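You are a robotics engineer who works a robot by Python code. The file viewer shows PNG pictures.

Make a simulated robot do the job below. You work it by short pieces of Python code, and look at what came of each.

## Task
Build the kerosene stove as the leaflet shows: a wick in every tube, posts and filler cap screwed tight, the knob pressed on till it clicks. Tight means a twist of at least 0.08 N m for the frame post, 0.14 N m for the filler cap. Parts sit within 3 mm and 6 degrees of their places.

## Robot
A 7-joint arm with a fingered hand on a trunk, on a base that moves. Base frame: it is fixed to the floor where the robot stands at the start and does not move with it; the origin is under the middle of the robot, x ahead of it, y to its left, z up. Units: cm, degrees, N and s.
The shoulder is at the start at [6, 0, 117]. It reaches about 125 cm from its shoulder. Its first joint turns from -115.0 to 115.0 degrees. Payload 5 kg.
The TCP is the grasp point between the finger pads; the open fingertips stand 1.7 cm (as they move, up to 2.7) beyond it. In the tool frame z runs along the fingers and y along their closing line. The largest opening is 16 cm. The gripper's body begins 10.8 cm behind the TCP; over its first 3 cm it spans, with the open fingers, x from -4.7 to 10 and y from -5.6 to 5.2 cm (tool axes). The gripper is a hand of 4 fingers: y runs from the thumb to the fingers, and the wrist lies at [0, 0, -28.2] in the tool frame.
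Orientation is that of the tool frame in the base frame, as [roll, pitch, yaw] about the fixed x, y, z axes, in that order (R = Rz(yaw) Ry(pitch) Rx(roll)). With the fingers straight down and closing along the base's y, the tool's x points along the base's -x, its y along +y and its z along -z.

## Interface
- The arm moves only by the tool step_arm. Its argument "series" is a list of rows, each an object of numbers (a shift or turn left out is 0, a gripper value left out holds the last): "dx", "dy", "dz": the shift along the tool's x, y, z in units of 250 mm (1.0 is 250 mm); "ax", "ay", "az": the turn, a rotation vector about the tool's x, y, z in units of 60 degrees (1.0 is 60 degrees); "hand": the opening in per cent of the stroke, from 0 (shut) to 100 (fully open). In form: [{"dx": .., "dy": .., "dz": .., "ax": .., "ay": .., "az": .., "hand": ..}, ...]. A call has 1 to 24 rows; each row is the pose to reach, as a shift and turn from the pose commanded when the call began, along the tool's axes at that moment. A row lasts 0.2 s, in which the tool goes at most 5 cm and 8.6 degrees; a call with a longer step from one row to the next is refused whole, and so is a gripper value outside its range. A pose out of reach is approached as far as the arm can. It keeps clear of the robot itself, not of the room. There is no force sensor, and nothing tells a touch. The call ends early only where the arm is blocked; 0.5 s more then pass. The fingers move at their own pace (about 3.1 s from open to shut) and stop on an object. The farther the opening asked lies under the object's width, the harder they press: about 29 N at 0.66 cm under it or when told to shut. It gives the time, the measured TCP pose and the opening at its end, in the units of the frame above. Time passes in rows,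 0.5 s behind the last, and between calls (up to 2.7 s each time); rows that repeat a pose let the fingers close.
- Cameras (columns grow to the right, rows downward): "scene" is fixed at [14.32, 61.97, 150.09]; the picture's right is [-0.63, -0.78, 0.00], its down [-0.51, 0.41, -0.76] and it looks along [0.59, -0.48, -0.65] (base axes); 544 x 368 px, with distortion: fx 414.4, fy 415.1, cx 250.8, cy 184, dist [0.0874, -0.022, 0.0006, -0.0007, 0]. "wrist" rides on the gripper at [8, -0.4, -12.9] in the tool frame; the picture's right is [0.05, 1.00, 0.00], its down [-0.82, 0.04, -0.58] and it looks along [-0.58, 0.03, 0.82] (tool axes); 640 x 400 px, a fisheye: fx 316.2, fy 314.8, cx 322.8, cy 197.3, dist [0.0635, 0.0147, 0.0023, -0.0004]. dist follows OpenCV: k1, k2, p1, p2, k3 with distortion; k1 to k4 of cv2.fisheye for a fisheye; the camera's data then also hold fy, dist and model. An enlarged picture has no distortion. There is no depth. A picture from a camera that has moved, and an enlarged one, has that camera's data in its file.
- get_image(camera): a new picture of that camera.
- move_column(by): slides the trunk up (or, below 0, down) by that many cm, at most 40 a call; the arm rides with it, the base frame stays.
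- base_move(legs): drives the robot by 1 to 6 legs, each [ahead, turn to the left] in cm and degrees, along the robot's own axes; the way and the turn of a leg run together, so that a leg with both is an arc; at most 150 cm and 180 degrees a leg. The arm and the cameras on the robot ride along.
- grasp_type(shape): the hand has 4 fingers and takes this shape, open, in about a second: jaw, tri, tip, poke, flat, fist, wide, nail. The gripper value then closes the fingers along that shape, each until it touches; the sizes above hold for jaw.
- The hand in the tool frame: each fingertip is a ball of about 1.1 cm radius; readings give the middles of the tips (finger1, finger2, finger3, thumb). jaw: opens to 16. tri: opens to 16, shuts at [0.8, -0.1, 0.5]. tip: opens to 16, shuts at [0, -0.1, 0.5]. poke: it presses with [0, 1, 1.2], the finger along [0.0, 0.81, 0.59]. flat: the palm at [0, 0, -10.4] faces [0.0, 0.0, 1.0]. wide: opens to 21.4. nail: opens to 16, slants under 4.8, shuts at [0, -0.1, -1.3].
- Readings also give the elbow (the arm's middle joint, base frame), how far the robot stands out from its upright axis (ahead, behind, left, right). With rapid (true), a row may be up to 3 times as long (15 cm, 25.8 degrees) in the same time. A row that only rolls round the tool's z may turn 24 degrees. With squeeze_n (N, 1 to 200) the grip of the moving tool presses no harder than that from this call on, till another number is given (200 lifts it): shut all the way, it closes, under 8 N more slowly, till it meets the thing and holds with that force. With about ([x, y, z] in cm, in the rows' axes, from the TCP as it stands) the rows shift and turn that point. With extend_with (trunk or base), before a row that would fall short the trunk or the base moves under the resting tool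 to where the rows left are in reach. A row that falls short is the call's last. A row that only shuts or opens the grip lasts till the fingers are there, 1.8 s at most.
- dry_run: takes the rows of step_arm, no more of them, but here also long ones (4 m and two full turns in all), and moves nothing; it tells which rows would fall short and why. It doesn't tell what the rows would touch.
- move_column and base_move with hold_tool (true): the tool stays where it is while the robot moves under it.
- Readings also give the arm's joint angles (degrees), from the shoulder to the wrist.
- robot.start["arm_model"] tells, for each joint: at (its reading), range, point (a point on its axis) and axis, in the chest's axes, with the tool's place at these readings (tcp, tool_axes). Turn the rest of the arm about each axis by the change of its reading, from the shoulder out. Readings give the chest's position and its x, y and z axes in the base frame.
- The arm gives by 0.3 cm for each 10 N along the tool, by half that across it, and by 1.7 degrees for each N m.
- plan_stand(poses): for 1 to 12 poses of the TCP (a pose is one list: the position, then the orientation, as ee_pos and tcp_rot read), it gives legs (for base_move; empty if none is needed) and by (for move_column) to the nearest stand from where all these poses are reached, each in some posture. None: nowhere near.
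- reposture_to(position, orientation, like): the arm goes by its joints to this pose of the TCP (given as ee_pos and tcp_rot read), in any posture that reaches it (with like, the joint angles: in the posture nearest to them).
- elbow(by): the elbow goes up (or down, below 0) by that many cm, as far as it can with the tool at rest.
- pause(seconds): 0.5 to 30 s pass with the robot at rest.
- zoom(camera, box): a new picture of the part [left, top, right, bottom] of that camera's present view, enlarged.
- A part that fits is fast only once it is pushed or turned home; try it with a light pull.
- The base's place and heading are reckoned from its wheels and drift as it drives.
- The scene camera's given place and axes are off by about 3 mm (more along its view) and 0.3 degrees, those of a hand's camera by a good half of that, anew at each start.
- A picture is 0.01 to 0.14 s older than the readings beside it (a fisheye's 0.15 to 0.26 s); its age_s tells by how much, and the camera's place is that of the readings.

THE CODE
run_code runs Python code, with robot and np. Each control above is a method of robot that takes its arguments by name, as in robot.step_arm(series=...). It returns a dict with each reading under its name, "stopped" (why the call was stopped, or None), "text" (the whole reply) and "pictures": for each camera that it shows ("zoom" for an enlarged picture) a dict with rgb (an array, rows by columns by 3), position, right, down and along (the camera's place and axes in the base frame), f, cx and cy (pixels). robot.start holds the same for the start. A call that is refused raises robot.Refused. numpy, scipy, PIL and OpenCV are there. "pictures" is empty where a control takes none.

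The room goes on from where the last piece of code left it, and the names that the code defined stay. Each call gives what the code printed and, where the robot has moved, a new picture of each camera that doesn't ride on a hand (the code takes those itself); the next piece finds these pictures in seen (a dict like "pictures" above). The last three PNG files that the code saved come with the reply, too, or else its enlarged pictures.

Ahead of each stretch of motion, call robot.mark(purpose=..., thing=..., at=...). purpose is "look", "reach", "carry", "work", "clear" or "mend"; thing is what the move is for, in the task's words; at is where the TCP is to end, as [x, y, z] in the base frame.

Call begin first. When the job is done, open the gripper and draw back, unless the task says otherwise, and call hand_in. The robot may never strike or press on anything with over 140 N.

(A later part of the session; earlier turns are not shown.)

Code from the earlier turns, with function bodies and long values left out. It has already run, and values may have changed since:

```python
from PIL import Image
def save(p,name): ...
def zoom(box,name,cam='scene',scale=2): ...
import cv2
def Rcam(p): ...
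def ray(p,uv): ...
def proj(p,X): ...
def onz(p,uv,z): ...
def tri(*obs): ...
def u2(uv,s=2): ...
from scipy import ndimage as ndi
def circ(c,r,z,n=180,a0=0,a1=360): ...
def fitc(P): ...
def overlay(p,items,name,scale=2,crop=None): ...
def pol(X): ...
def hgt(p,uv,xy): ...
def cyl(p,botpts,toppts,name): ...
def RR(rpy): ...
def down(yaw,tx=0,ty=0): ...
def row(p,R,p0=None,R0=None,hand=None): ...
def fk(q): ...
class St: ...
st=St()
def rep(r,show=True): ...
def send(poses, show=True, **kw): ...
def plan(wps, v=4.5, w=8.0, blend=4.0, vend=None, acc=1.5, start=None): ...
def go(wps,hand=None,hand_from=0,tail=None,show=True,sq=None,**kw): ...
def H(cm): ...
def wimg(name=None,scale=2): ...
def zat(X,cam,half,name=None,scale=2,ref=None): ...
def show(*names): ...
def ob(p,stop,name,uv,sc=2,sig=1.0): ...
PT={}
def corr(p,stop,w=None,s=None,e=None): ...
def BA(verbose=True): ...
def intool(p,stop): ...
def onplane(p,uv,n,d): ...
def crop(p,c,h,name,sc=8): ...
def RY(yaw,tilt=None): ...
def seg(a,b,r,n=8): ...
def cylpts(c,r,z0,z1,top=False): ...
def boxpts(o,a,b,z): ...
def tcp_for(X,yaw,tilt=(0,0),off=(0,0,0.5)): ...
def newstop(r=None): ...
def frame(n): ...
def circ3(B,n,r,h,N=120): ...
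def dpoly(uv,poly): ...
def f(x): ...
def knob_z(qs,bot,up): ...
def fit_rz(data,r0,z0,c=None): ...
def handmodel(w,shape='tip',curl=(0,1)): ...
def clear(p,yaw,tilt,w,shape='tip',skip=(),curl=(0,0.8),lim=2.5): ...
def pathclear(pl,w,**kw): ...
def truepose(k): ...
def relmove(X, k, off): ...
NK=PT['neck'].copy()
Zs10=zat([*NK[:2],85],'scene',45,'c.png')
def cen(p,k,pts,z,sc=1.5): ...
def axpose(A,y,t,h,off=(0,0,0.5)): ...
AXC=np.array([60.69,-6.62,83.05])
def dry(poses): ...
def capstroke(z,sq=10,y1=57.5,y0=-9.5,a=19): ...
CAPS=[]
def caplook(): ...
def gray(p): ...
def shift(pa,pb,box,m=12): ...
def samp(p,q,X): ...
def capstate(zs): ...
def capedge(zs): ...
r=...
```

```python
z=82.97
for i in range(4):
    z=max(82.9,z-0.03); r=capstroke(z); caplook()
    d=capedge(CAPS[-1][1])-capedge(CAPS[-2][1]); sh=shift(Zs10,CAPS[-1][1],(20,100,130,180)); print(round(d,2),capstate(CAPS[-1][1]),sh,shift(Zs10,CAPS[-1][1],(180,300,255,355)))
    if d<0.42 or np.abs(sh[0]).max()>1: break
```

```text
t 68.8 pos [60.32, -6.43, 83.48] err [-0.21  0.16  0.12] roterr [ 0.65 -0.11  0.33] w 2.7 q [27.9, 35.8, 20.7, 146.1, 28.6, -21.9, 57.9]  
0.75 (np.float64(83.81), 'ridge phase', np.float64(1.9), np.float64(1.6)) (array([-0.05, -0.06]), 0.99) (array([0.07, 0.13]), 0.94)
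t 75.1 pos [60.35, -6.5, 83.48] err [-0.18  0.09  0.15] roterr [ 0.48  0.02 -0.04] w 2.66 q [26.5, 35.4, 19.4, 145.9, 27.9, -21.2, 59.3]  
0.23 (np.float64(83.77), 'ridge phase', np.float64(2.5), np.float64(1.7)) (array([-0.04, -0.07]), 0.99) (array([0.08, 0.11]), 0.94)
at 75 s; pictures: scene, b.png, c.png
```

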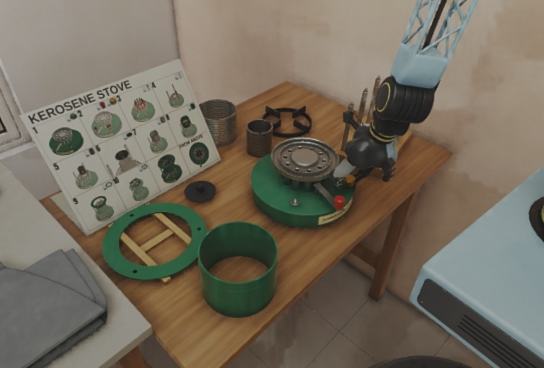

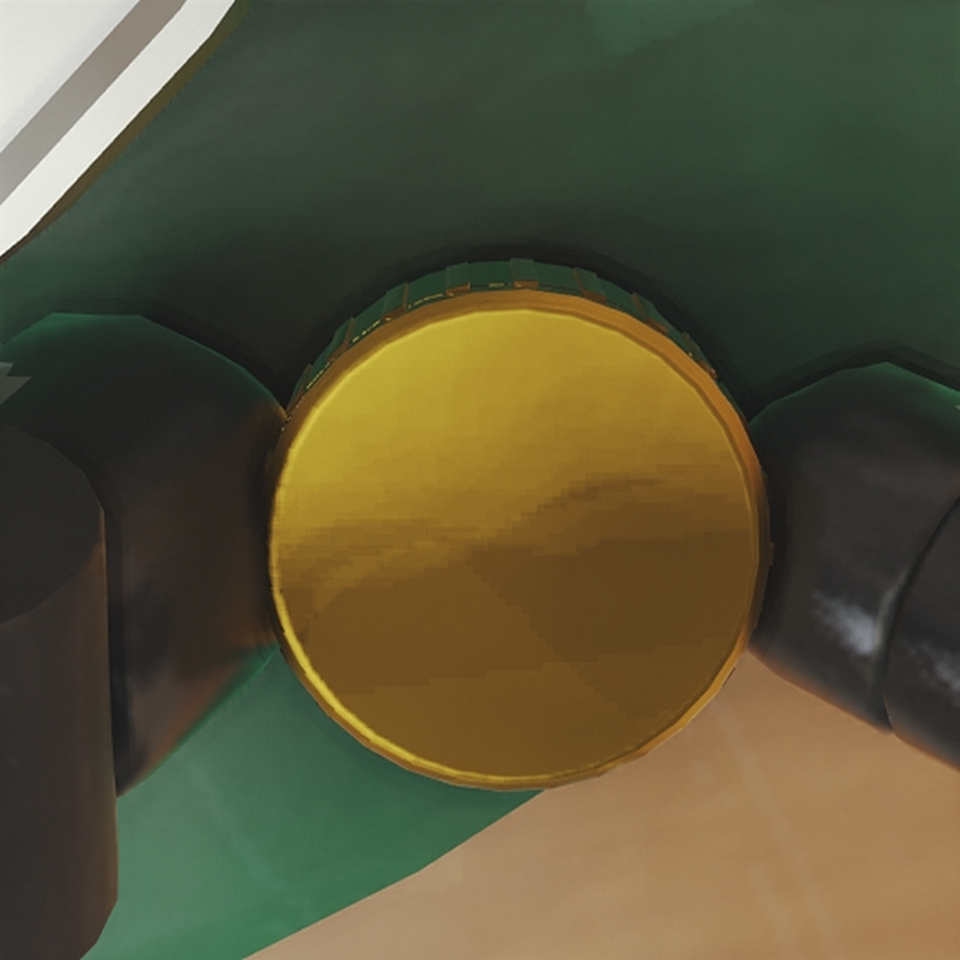

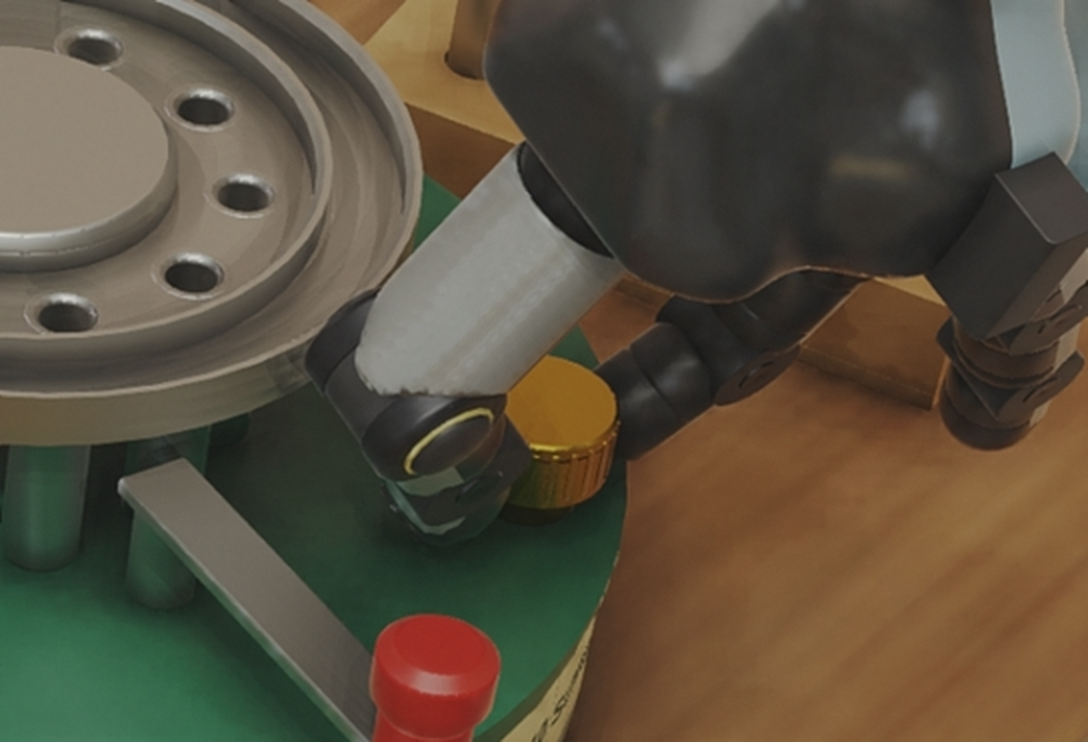

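```python
def capregrip(z,sq,y1=57.5,a=19):
    A=np.array([AXC[0],AXC[1],z]); o=H(4.1); ya=st.yaw; n=int(np.ceil((y1-ya)/8.4))
    poses=[(st.p,st.yaw,st.tilt,o)]+[axpose(A,ya+(y1-ya)*i/n,(a,0),o) for i in range(1,n+1)]+[axpose(A,y1,(a,0),0)]
    return send(poses,squeeze_n=sq)
def capturn(z,y0=-9.5,a=19):
    A=np.array([AXC[0],AXC[1],z]); y1=st.yaw; m=int(np.ceil((y1-y0)/8.5))
    return send([axpose(A+[0,0,-0.03*i/m],y1+(y0-y1)*i/m,(a,0),0) for i in range(1,m+1)])
def wfix(box,name): return zoom(box,name,'wrist',1.5)
CB=[265,118,385,238]
capregrip(83.12,13); za=wfix(CB,'a.png'); capturn(83.12); zb=wfix(CB,'b.png')
zs=zat([*NK[:2],85],'scene',45,'c.png'); CAPS.append((zb,zs,newstop()))
def capshift(za,zb):
    out=[]
    for box in ((272,212,300,232),(268,238,300,258),(283,172,306,200)):
        f=lambda p:dict(rgb=cv2.GaussianBlur(np.ascontiguousarray(p['rgb']),(0,0),1.5))
        out.append(round(float(shift(f(za),f(zb),box,8)[0][1]),2))
    return out
for zw,zs,k in CAPS: print(capedge(zs),capshift(CAPS[0][1],zs),shift(Zs10,zs,(20,100,130,180)))
```

```text
t 79.8 pos [60.58, -6.8, 83.63] err [-0.02 -0.04  0.04] roterr [-0.15  0.32 -0.04] w 2.54 q [48.5, 40.2, 31.7, 137.6, -17.1, 4.0, 25.9]  
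t 81.8 pos [60.42, -6.61, 83.56] err [-0.11 -0.02 -0.  ] roterr [-0.11 -0.08 -0.23] w 2.51 q [25.9, 35.3, 19.0, 146.0, 28.7, -21.6, 58.8]  
179.62 [0.0, -0.0, -0.0] (array([-0.04, -0.05]), 0.99)
180.15 [0.55, 0.97, 0.69] (array([-0.04, -0.05]), 0.99)
180.74 [0.77, 0.83, 1.88] (array([-0.04, -0.05]), 0.99)
181.31 [1.54, 1.27, 1.75] (array([-0.04, -0.06]), 0.99)
182.06 [1.71, 1.67, 3.13] (array([-0.05, -0.06]), 0.99)
182.29 [2.38, 2.12, 2.66] (array([-0.04, -0.07]), 0.99)
182.8 [3.17, 3.0, 1.88] (array([-0.03, -0.06]), 0.99)
at 82 s; pictures: scene, a.png, b.png, c.png
```

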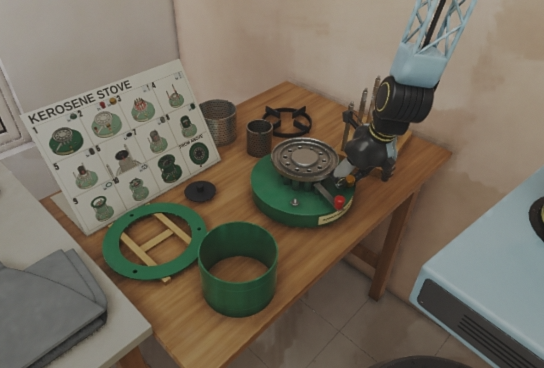

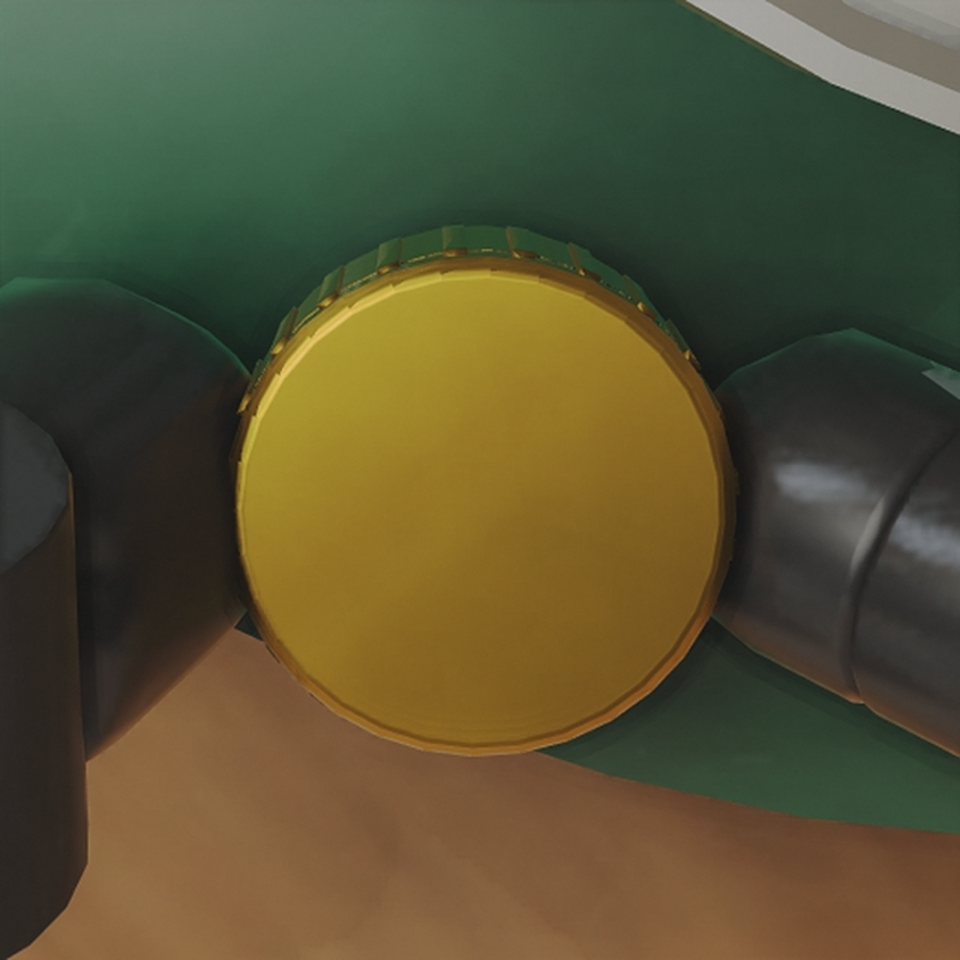

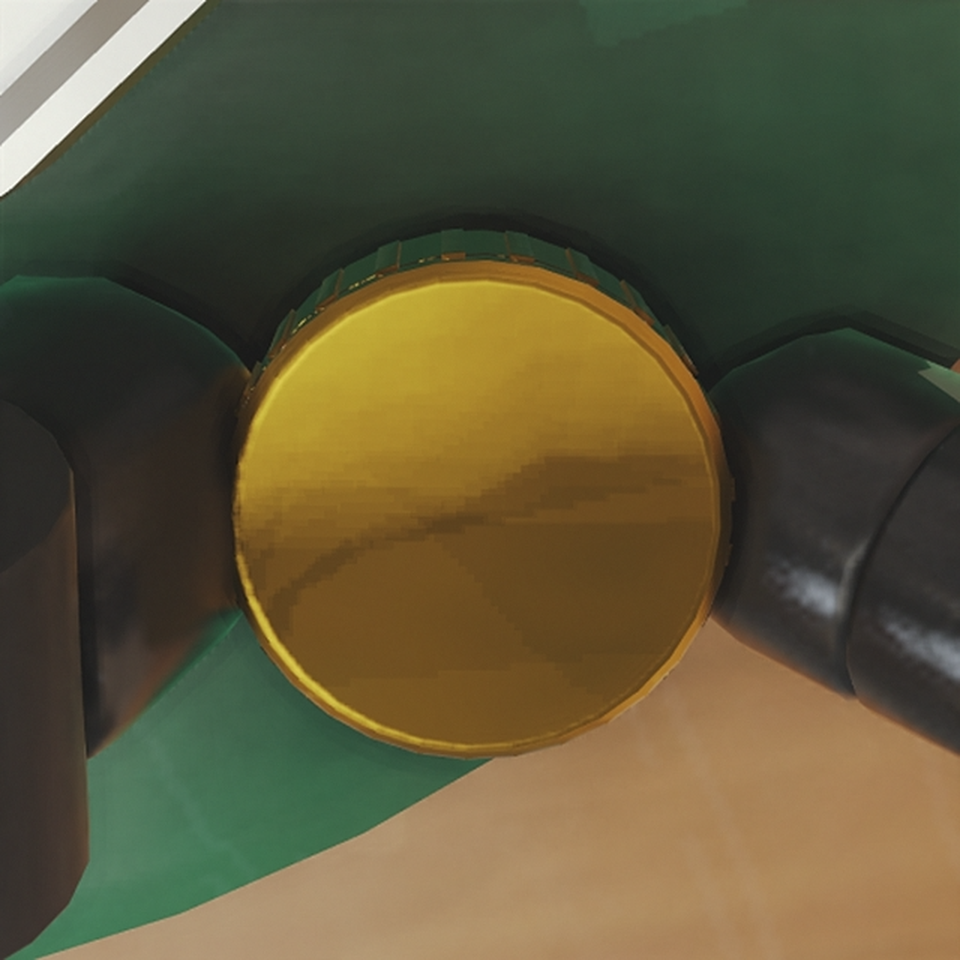

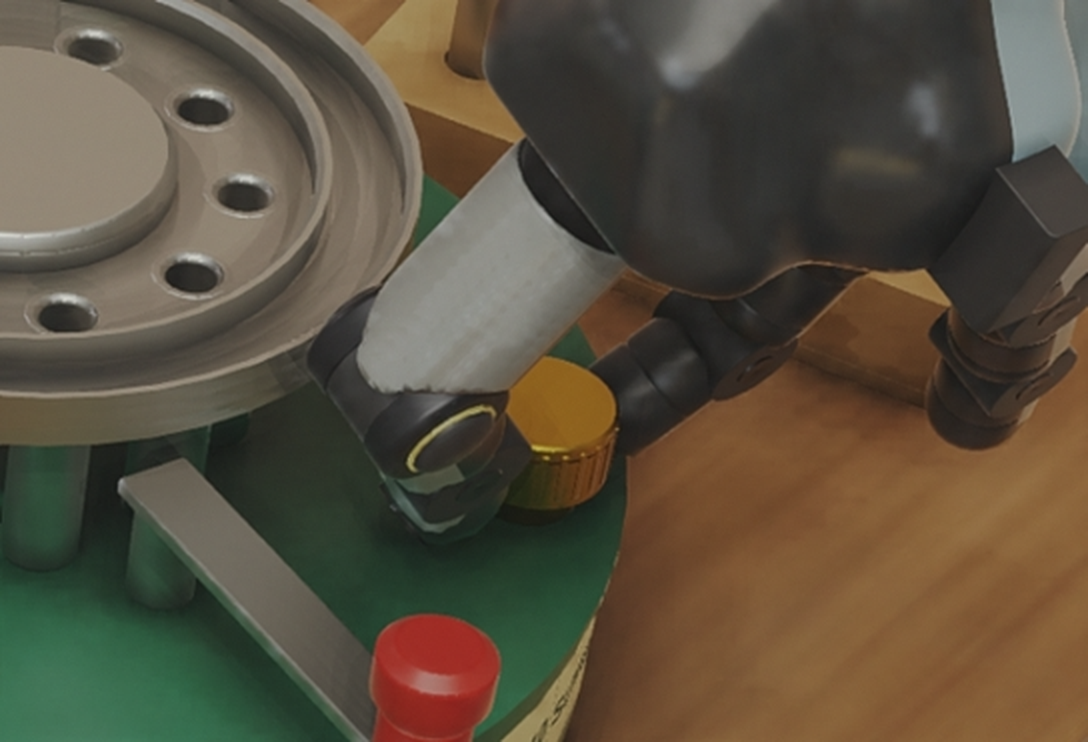

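```python
def ridgephase(z):
    im=z['rgb'].astype(float); m=((im[...,0]-im[...,2]>45)&(im[...,0]>im[...,1]*1.05)&(im[...,2]<0.45*im[...,0])).astype(np.uint8)
    m=cv2.morphologyEx(m,cv2.MORPH_OPEN,np.ones((9,9),np.uint8)); n,lab=cv2.connectedComponents(m); mm=lab==lab[340,322]
    ys,xs=np.nonzero(mm); top=ys.min(); cx=xs[ys<top+60].mean(); R=166.; cy=top+163
    ang=np.radians(np.arange(-38,38,0.25)); g=im.mean(2)
    pr=np.mean([ndi.map_coordinates(g,[cy-d-R*np.cos(ang)*0.985,cx+R*np.sin(ang)],order=1) for d in np.arange(5,19,1.0)],0)
    e=np.abs(np.gradient(ndi.gaussian_filter1d(pr,1))); e=(e-ndi.gaussian_filter1d(e,40))*np.hanning(len(e))
    F=(e*np.exp(24j*ang)).sum(); return round(float(np.degrees(np.angle(F))/24),1),round(float(abs(F)/np.abs(e).sum()),2)
print(ridgephase(za),ridgephase(zb))
z=83.1
def pair(za,zb,name):
    Image.fromarray(np.vstack([za['rgb'][130:260,140:500],zb['rgb'][130:260,140:500]])).resize((1080,780),Image.LANCZOS).save(name)
for i in range(5):
    z=max(83.0,z-0.02); capregrip(z,13); za=wfix(CB,'x.png'); capturn(z); zb=wfix(CB,'x.png')
    zs=zat([*NK[:2],85],'scene',45,'c.png'); CAPS.append((zb,zs,newstop()))
    pa,pb=ridgephase(za),ridgephase(zb); dph=(pb[0]-pa[0]+7.5)%15-7.5; sh=shift(Zs10,zs,(20,100,130,180))
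    print('>>',pa,pb,round(dph,1),capedge(zs),sh); pair(za,zb,'b.png')
    if abs(dph)>1.8 or np.abs(sh[0]).max()>1: break
import os; os.remove('x.png')
```

```text
(-7.0, 0.53) (-6.0, 0.26)
t 86.5 pos [60.69, -6.77, 83.58] err [ 0.09 -0.01  0.03] roterr [-0.05 -0.08  0.07] w 2.56 q [48.6, 40.3, 31.7, 137.7, -17.0, 3.7, 25.4]  
t 88.5 pos [60.51, -6.71, 83.51] err [-0.02 -0.12 -0.01] roterr [ 0.14  0.28 -0.17] w 2.48 q [25.1, 35.0, 18.1, 145.8, 27.6, -20.7, 60.1]  
>> (0.6, 0.57) (3.2, 0.39) 2.6 183.3 (array([-0.04, -0.07]), 0.99)
at 89 s; pictures: scene, c.png, b.png
```

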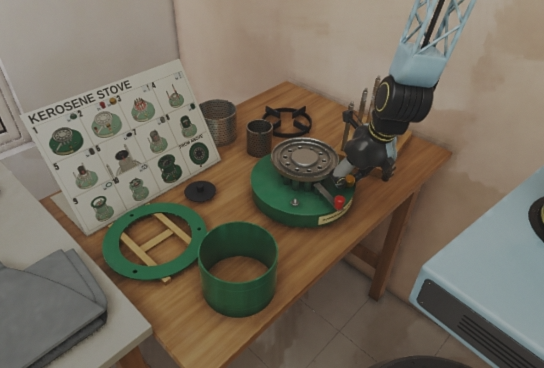

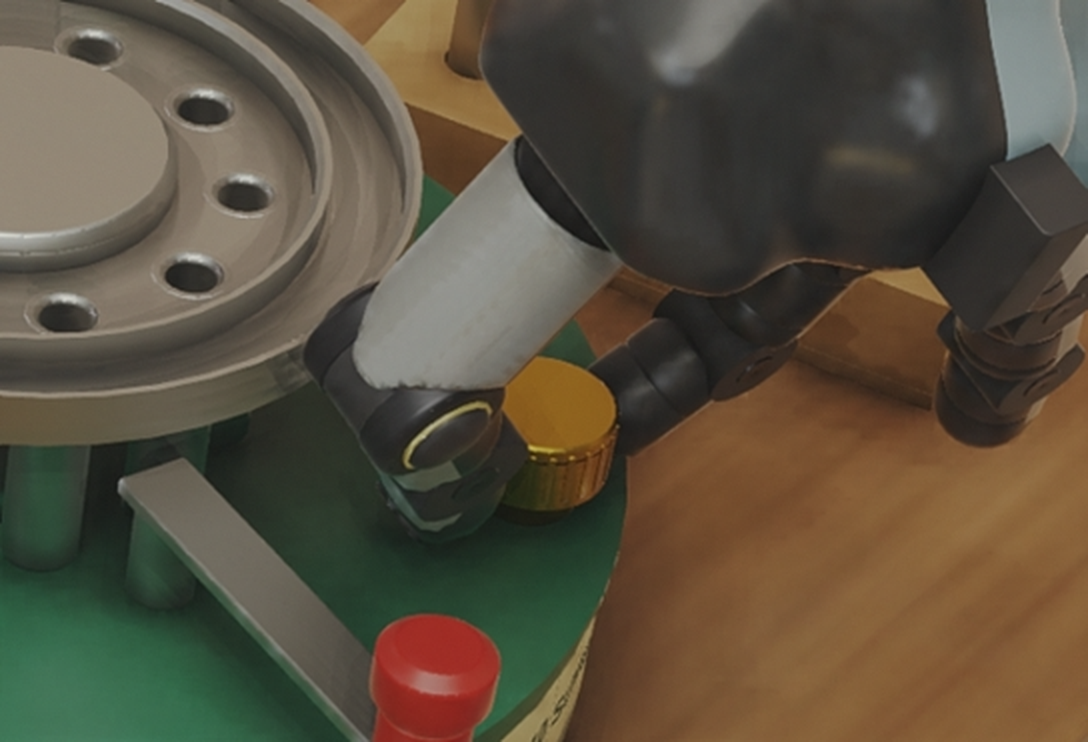

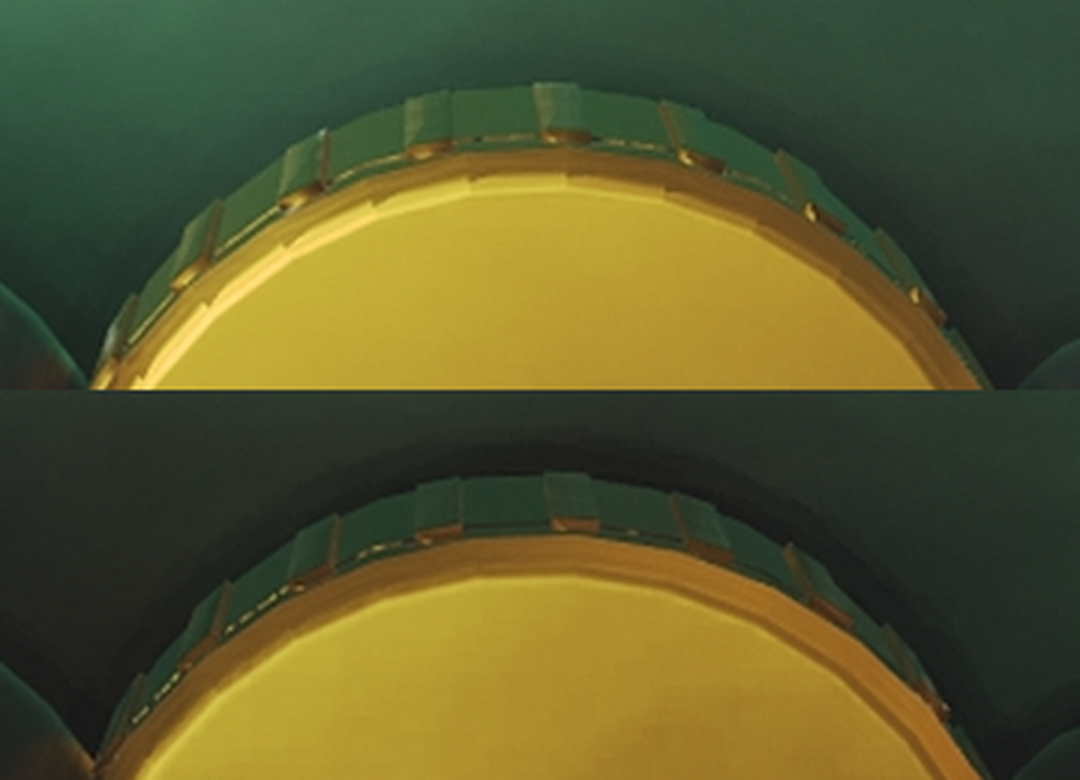

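```python
def caploop(n,sq=13):
    global z,za,zb
    for i in range(n):
        z=max(83.0,z-0.02); capregrip(z,sq); za=zoom(CB,'/tmp/x.png','wrist',1); capturn(z); zb=zoom(CB,'/tmp/x.png','wrist',1)
        zs=zat([*NK[:2],85],'scene',45,'c.png'); CAPS.append((zb,zs,newstop()))
        pa,pb=ridgephase(za),ridgephase(zb); dph=(pb[0]-pa[0]+7.5)%15-7.5; sh=shift(Zs10,zs,(20,100,130,180)); de=capedge(zs)-capedge(CAPS[-2][1])
        print('>>',pa,pb,round(dph,1),capedge(zs),round(de,2),sh); pair(za,zb,'b.png')
        if abs(dph-1.5)>2.4 or de<0.2 or np.abs(sh[0]).max()>1: break
caploop(6)
```

```text
t 93.2 pos [60.64, -6.92, 83.37] err [ 0.04 -0.16 -0.16] roterr [-0.03  0.13  0.03] w 2.64 q [48.7, 40.3, 31.8, 137.5, -18.4, 4.0, 26.9]  
t 95.3 pos [60.5, -6.6, 83.45] err [-0.03 -0.01 -0.05] roterr [ 0.11  0.08 -0.27] w 2.6 q [25.7, 35.2, 18.6, 145.9, 27.6, -21.1, 59.8]  
>> (-5.2, 0.56) (-2.4, 0.38) 2.8 183.89 0.59 (array([-0.04, -0.07]), 0.99)
t 100.0 pos [60.69, -6.89, 83.44] err [ 0.09 -0.13 -0.07] roterr [-0.19 -0.11 -0.06] w 2.77 q [48.5, 40.2, 31.6, 137.7, -18.1, 3.6, 26.6]  
t 102.2 pos [60.49, -6.51, 83.46] err [-0.04  0.08 -0.02] roterr [-0.06  0.21  0.07] w 2.74 q [24.4, 35.0, 17.3, 145.9, 26.4, -20.7, 61.2]  
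>> (3.4, 0.55) (4.0, 0.39) 0.6 184.56 0.67 (array([-0.04, -0.07]), 0.99)
t 106.5 pos [60.56, -6.86, 83.54] err [-0.04 -0.1   0.05] roterr [-0.14 -0.03 -0.03] w 2.63 q [48.7, 40.2, 31.8, 137.6, -19.8, 3.8, 28.3]  
t 108.7 pos [60.5, -6.7, 83.41] err [-0.03 -0.11 -0.05] roterr [ 0.09 -0.02  0.23] w 2.66 q [23.4, 35.0, 16.2, 146.0, 24.2, -20.8, 63.6]  
>> (-3.7, 0.52) (5.9, 0.37) -5.4 185.14 0.58 (array([-0.04, -0.07]), 0.99)
at 109 s; pictures: scene, x.png, c.png, b.png
```

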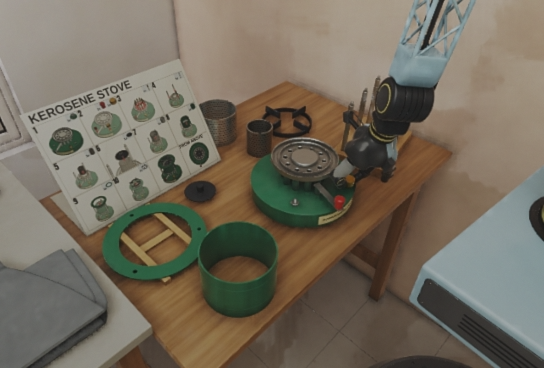

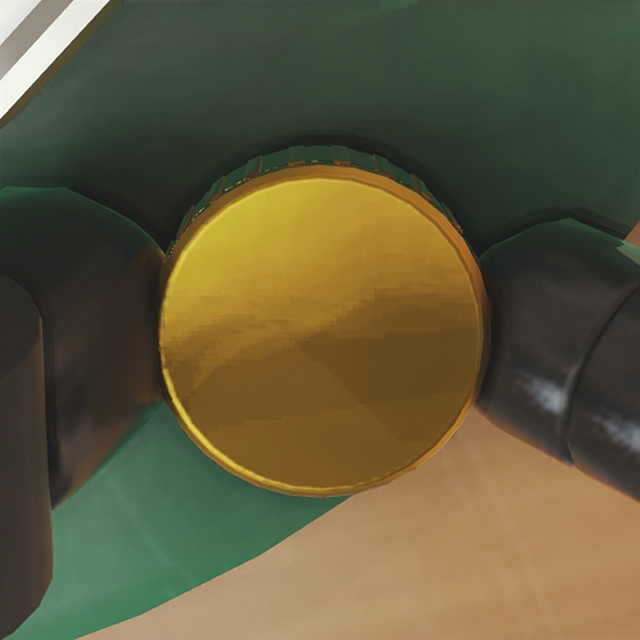

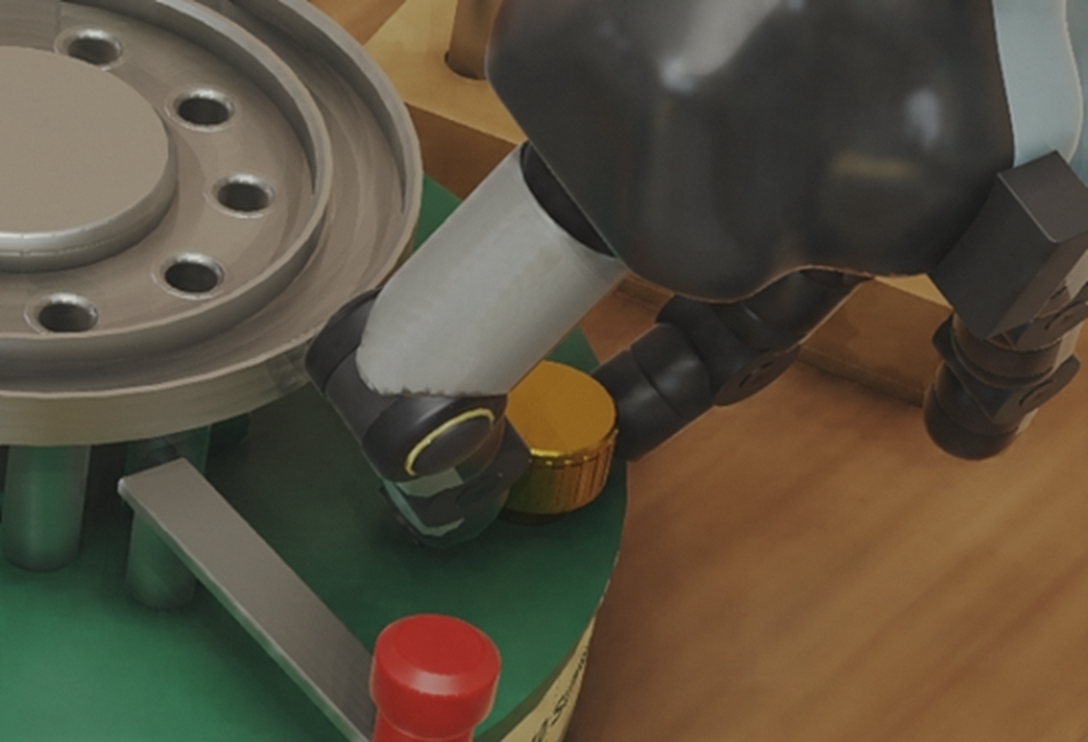

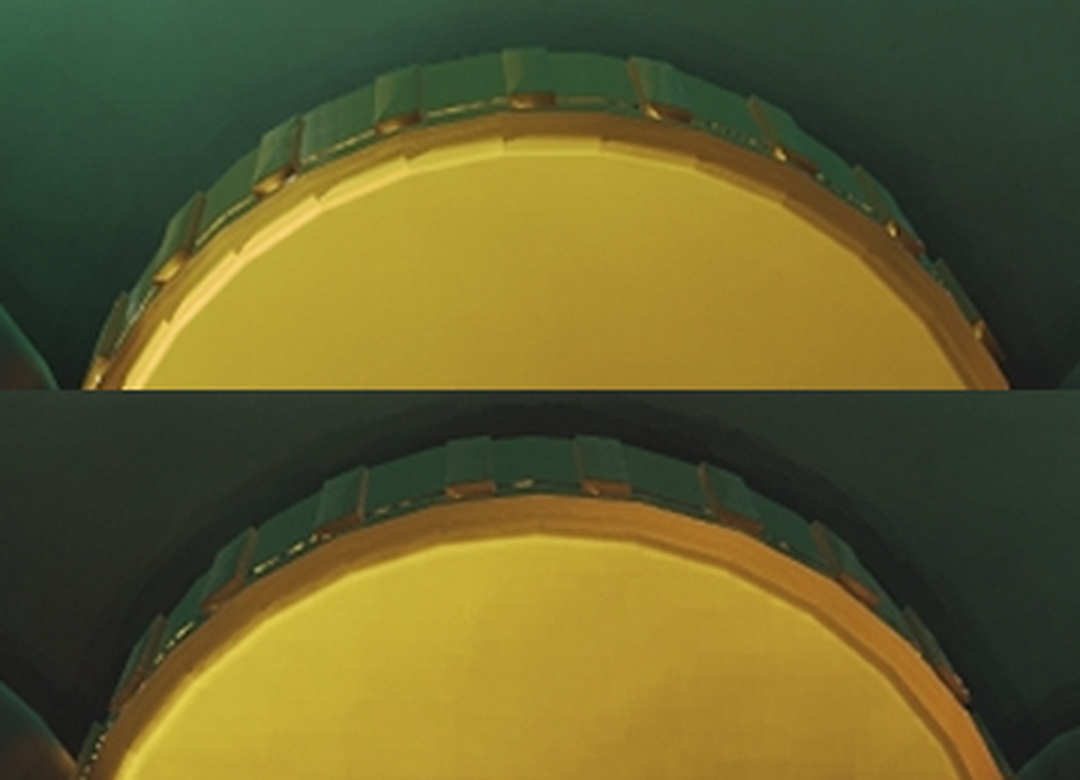

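```python
capregrip(83.02,14,y1=28); za=zoom(CB,'/tmp/x.png','wrist',1); capturn(83.02); zb=zoom(CB,'/tmp/x.png','wrist',1)
zs=zat([*NK[:2],85],'scene',45,'c.png'); CAPS.append((zb,zs,newstop()))
print(ridgephase(za),ridgephase(zb),capedge(zs),shift(Zs10,zs,(20,100,130,180)))
Image.fromarray(np.vstack([p['rgb'][130:230,140:500] for p in (CAPS[-2][0],za,zb)])).resize((1080,900),Image.LANCZOS).save('b.png')
```

```text
t 112.6 pos [60.56, -6.89, 83.53] err [ 0.01 -0.19  0.04] roterr [ 0.12  0.18 -0.24] w 2.65 q [37.9, 36.6, 22.8, 143.0, -4.8, -10.2, 46.3]  
t 114.2 pos [60.49, -6.74, 83.41] err [-0.04 -0.15 -0.05] roterr [-0.02 -0.1   0.  ] w 2.55 q [23.4, 34.9, 16.2, 146.0, 24.6, -20.8, 63.3]  
(-3.2, 0.58) (-6.8, 0.26) 185.31 (array([-0.04, -0.08]), 0.99)
at 114 s; pictures: scene, x.png, c.png, b.png
```

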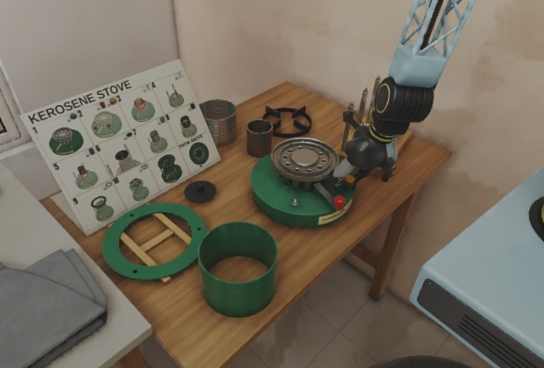

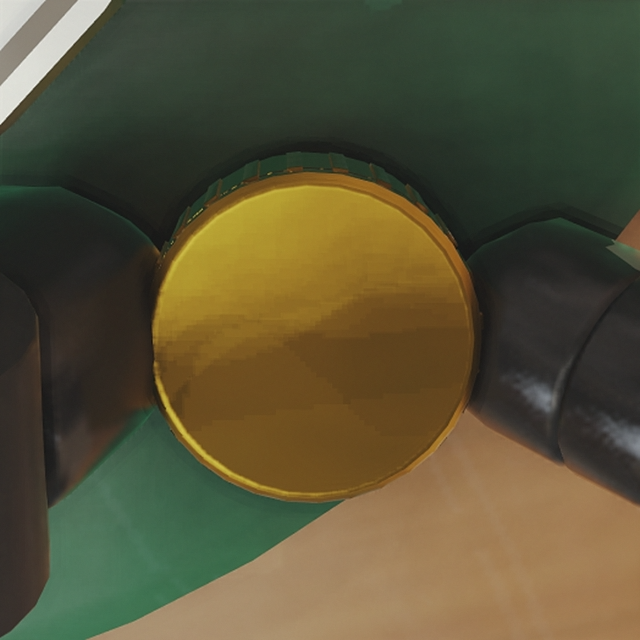

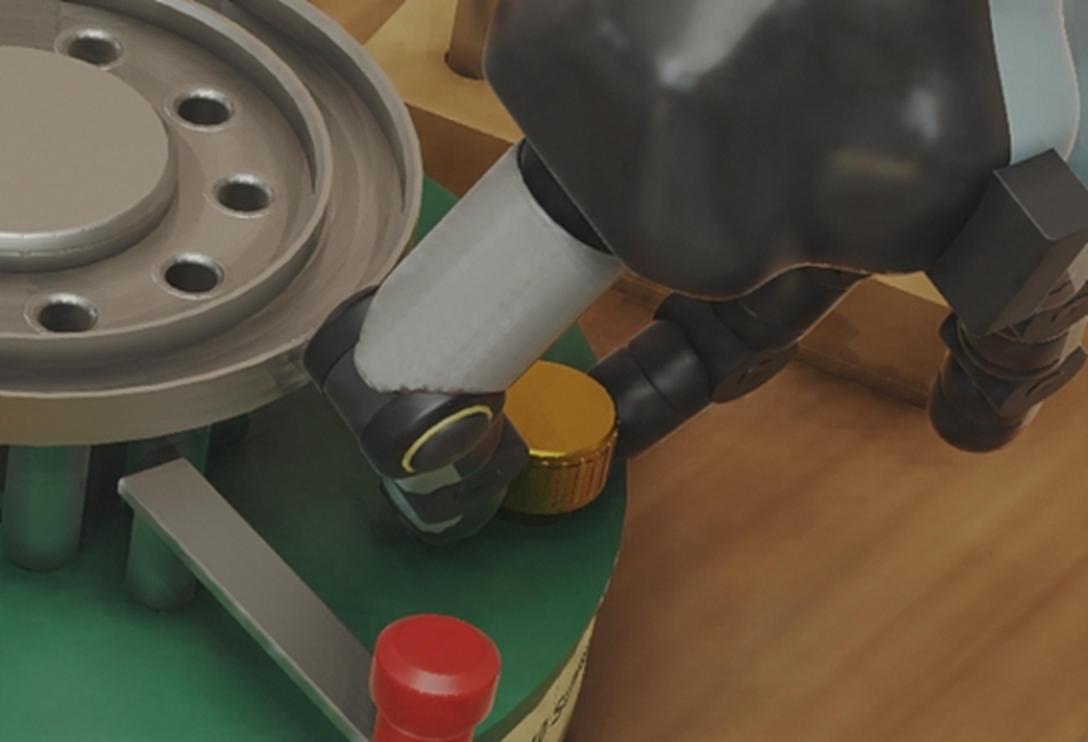

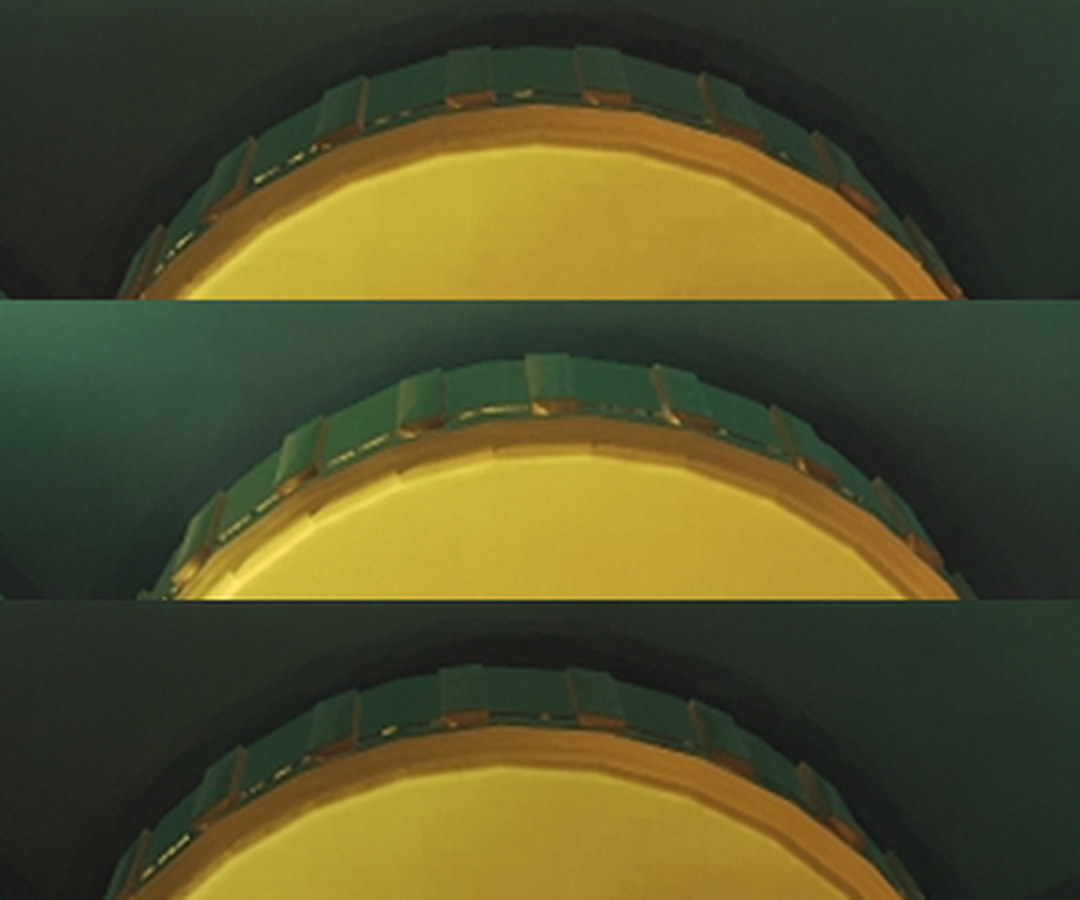

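```python
capregrip(83.02,14,y1=43); za=zoom(CB,'/tmp/x.png','wrist',1); capturn(83.02); zb=zoom(CB,'/tmp/x.png','wrist',1)
zs=zat([*NK[:2],85],'scene',45,'c.png'); CAPS.append((zb,zs,newstop()))
print(ridgephase(za),ridgephase(zb),capedge(zs),shift(Zs10,zs,(20,100,130,180)))
def polyphase(z):
    # facet phase (32-gon) of the cap outline, from its lower arc against the table
    im=z['rgb'].astype(float); m=((im[...,0]-im[...,2]>45)&(im[...,0]>im[...,1]*1.05)&(im[...,2]<0.45*im[...,0])).astype(np.uint8)
    m=cv2.morphologyEx(m,cv2.MORPH_OPEN,np.ones((9,9),np.uint8)); n,lab=cv2.connectedComponents(m); mm=lab==lab[340,322]
    ys,xs=np.nonzero(mm); top=ys.min(); cx=xs[ys<top+60].mean(); cy=top+163
    ang=np.radians(np.arange(-40,40,0.25)); rs=np.arange(143,160,0.1); g=ndi.gaussian_filter(im[...,1],0.7)
    P=np.array([ndi.map_coordinates(g,[cy-r*np.cos(ang),cx+r*np.sin(ang)],order=1) for r in rs]); D=-np.gradient(P,axis=0); re=rs[ndi.gaussian_filter(D,(3,1)).argmax(0)]
    re=re-np.polyval(np.polyfit(ang,re,4),ang); F=(re*np.hanning(len(re))*np.exp(32j*ang)).sum()
    return round(float(np.degrees(np.angle(F))/32),1),round(float(abs(F)/len(re)*4),2)
for c in CAPS[-7:]: print(ridgephase(c[0]),polyphase(c[0]),capedge(c[1]))
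Image.fromarray(np.vstack([p['rgb'][130:230,140:500] for p in (CAPS[-2][0],za,zb)])).resize((1080,900),Image.LANCZOS).save('b.png')
```

```text
t 118.5 pos [60.56, -6.81, 83.52] err [-0.01 -0.08  0.03] roterr [ 0.    0.14 -0.37] w 2.65 q [43.7, 38.1, 27.1, 140.5, -14.1, -3.5, 38.5]  
t 120.4 pos [60.48, -6.62, 83.5] err [-0.05 -0.03  0.04] roterr [0.02 0.1  0.  ] w 2.59 q [23.5, 34.9, 16.3, 145.9, 25.2, -20.6, 62.7]  
(-0.4, 0.54) (1.0, 0.32) 185.88 (array([-0.03, -0.08]), 0.99)
(-6.0, 0.26) (1.8, 0.28) 182.8
(3.2, 0.39) (3.0, 0.2) 183.3
(-2.4, 0.38) (5.2, 0.27) 183.89
(4.0, 0.39) (3.2, 0.85) 184.56
(5.9, 0.37) (-1.2, 0.21) 185.14
(-6.8, 0.26) (-2.4, 0.26) 185.31
(1.0, 0.32) (5.4, 0.27) 185.88
at 120 s; pictures: scene, x.png, c.png, b.png
```

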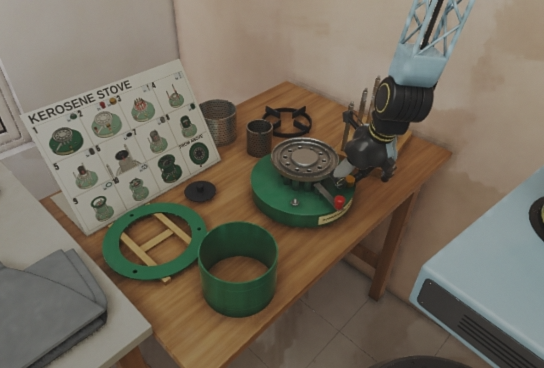

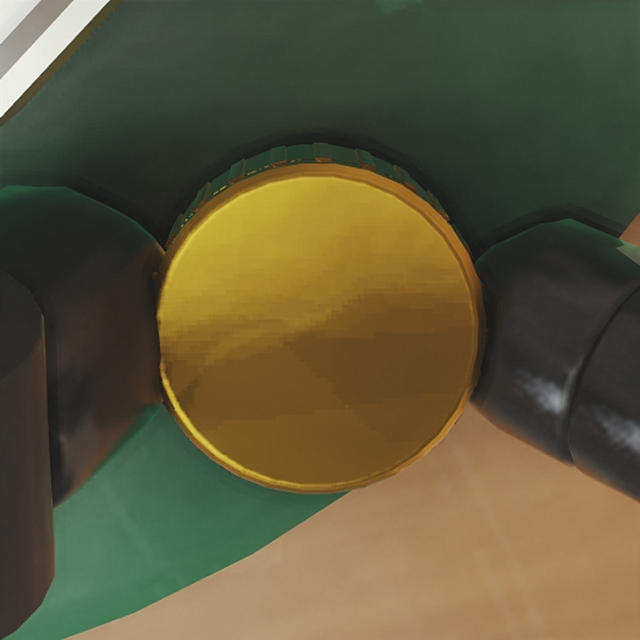

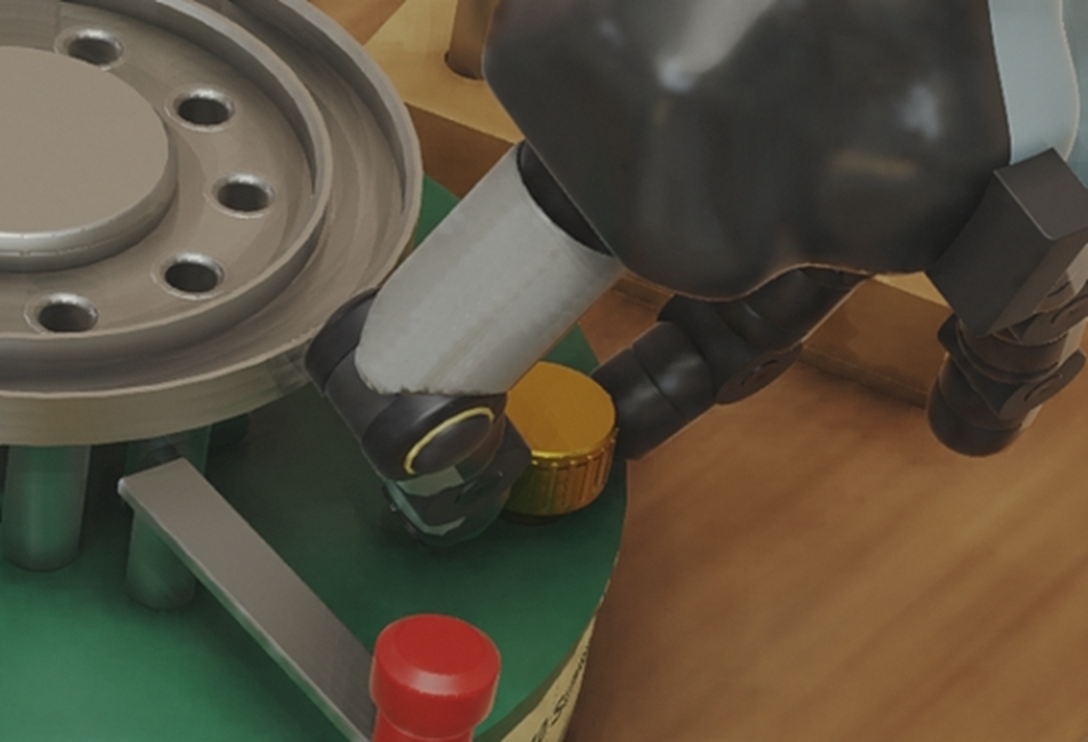

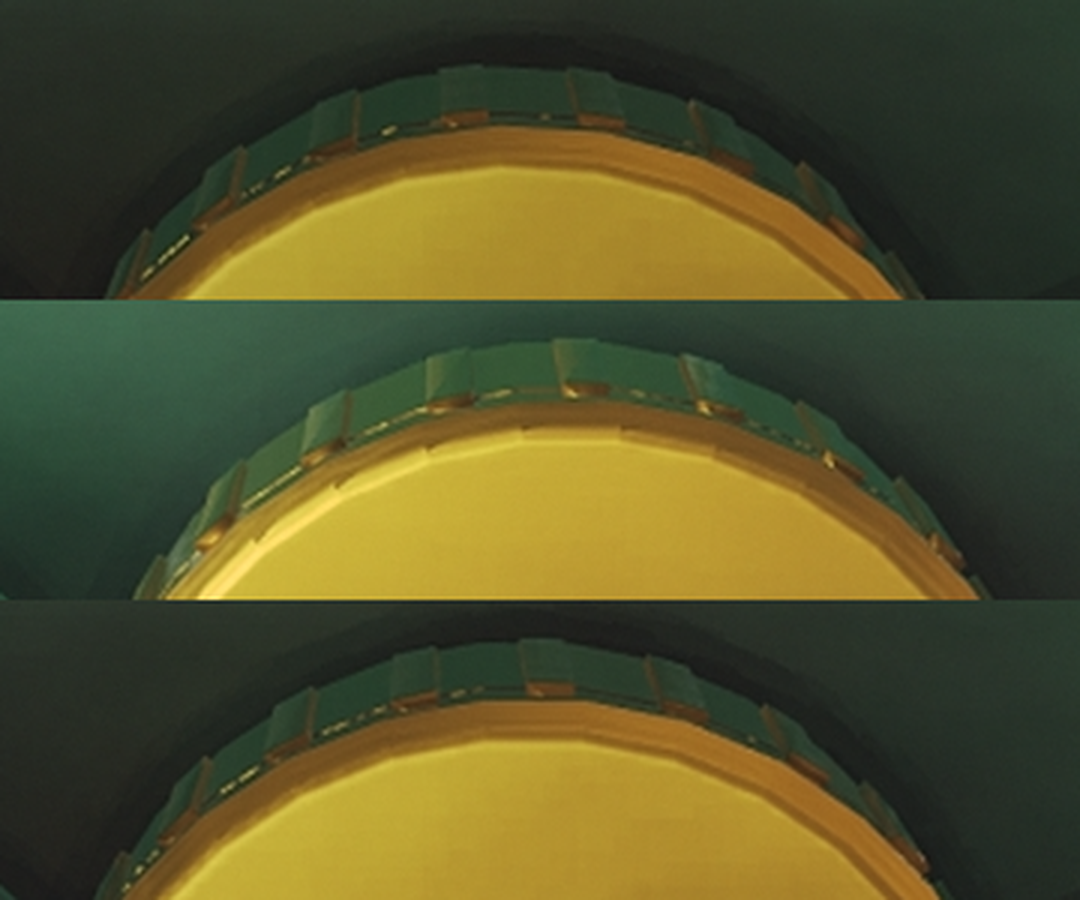

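```python
def caploop(n,sq=14):
    global za,zb
    for i in range(n):
        capregrip(83.0,sq); za=robot.zoom(camera='wrist',box=CB)['pictures']['zoom']; capturn(83.0); zb=robot.zoom(camera='wrist',box=CB)['pictures']['zoom']
        zs=zat([*NK[:2],85],'scene',45,'c.png'); CAPS.append((zb,zs,newstop()))
        pa,pb=ridgephase(za),ridgephase(zb); dph=(pb[0]-pa[0]+7.5)%15-7.5; sh=shift(Zs10,zs,(20,100,130,180)); de=capedge(zs)-capedge(CAPS[-2][1])
        print('>>',pa,pb,round(dph,1),polyphase(zb),capedge(zs),round(de,2),sh)
        Image.fromarray(np.vstack([p['rgb'][130:230,140:500] for p in (CAPS[-2][0],za,zb)])).resize((1080,900),Image.LANCZOS).save('b.png')
        if de<0.33 or np.abs(sh[0]).max()>1: break
caploop(5)
```

```text
t 125.1 pos [60.46, -6.98, 83.45] err [-0.14 -0.22 -0.02] roterr [-0.12  0.19  0.03] w 2.51 q [49.0, 40.4, 32.0, 137.7, -21.5, 3.9, 29.9]  
t 127.2 pos [60.25, -6.49, 83.37] err [-0.28  0.1  -0.07] roterr [ 0.47 -0.08  0.16] w 2.54 q [23.4, 34.8, 16.0, 146.1, 22.9, -20.5, 64.7]  
>> (7.2, 0.55) (4.7, 0.36) -2.5 (2.4, 0.3) 186.51 0.63 (array([-0.03, -0.08]), 0.99)
t 131.5 pos [60.6, -6.77, 83.5] err [-0.   -0.01  0.03] roterr [ 0.22 -0.03 -0.07] w 2.51 q [49.6, 40.6, 32.6, 137.6, -23.4, 4.0, 31.8]  
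t 133.6 pos [60.45, -6.6, 83.39] err [-0.08 -0.01 -0.05] roterr [0.41 0.14 0.23] w 2.62 q [23.7, 34.9, 16.3, 145.9, 23.7, -20.3, 63.8]  
>> (-4.0, 0.53) (6.2, 0.4) -4.8 (4.5, 0.31) 186.81 0.3 (array([-0.04, -0.09]), 0.99)
at 134 s; pictures: scene, c.png, b.png
```

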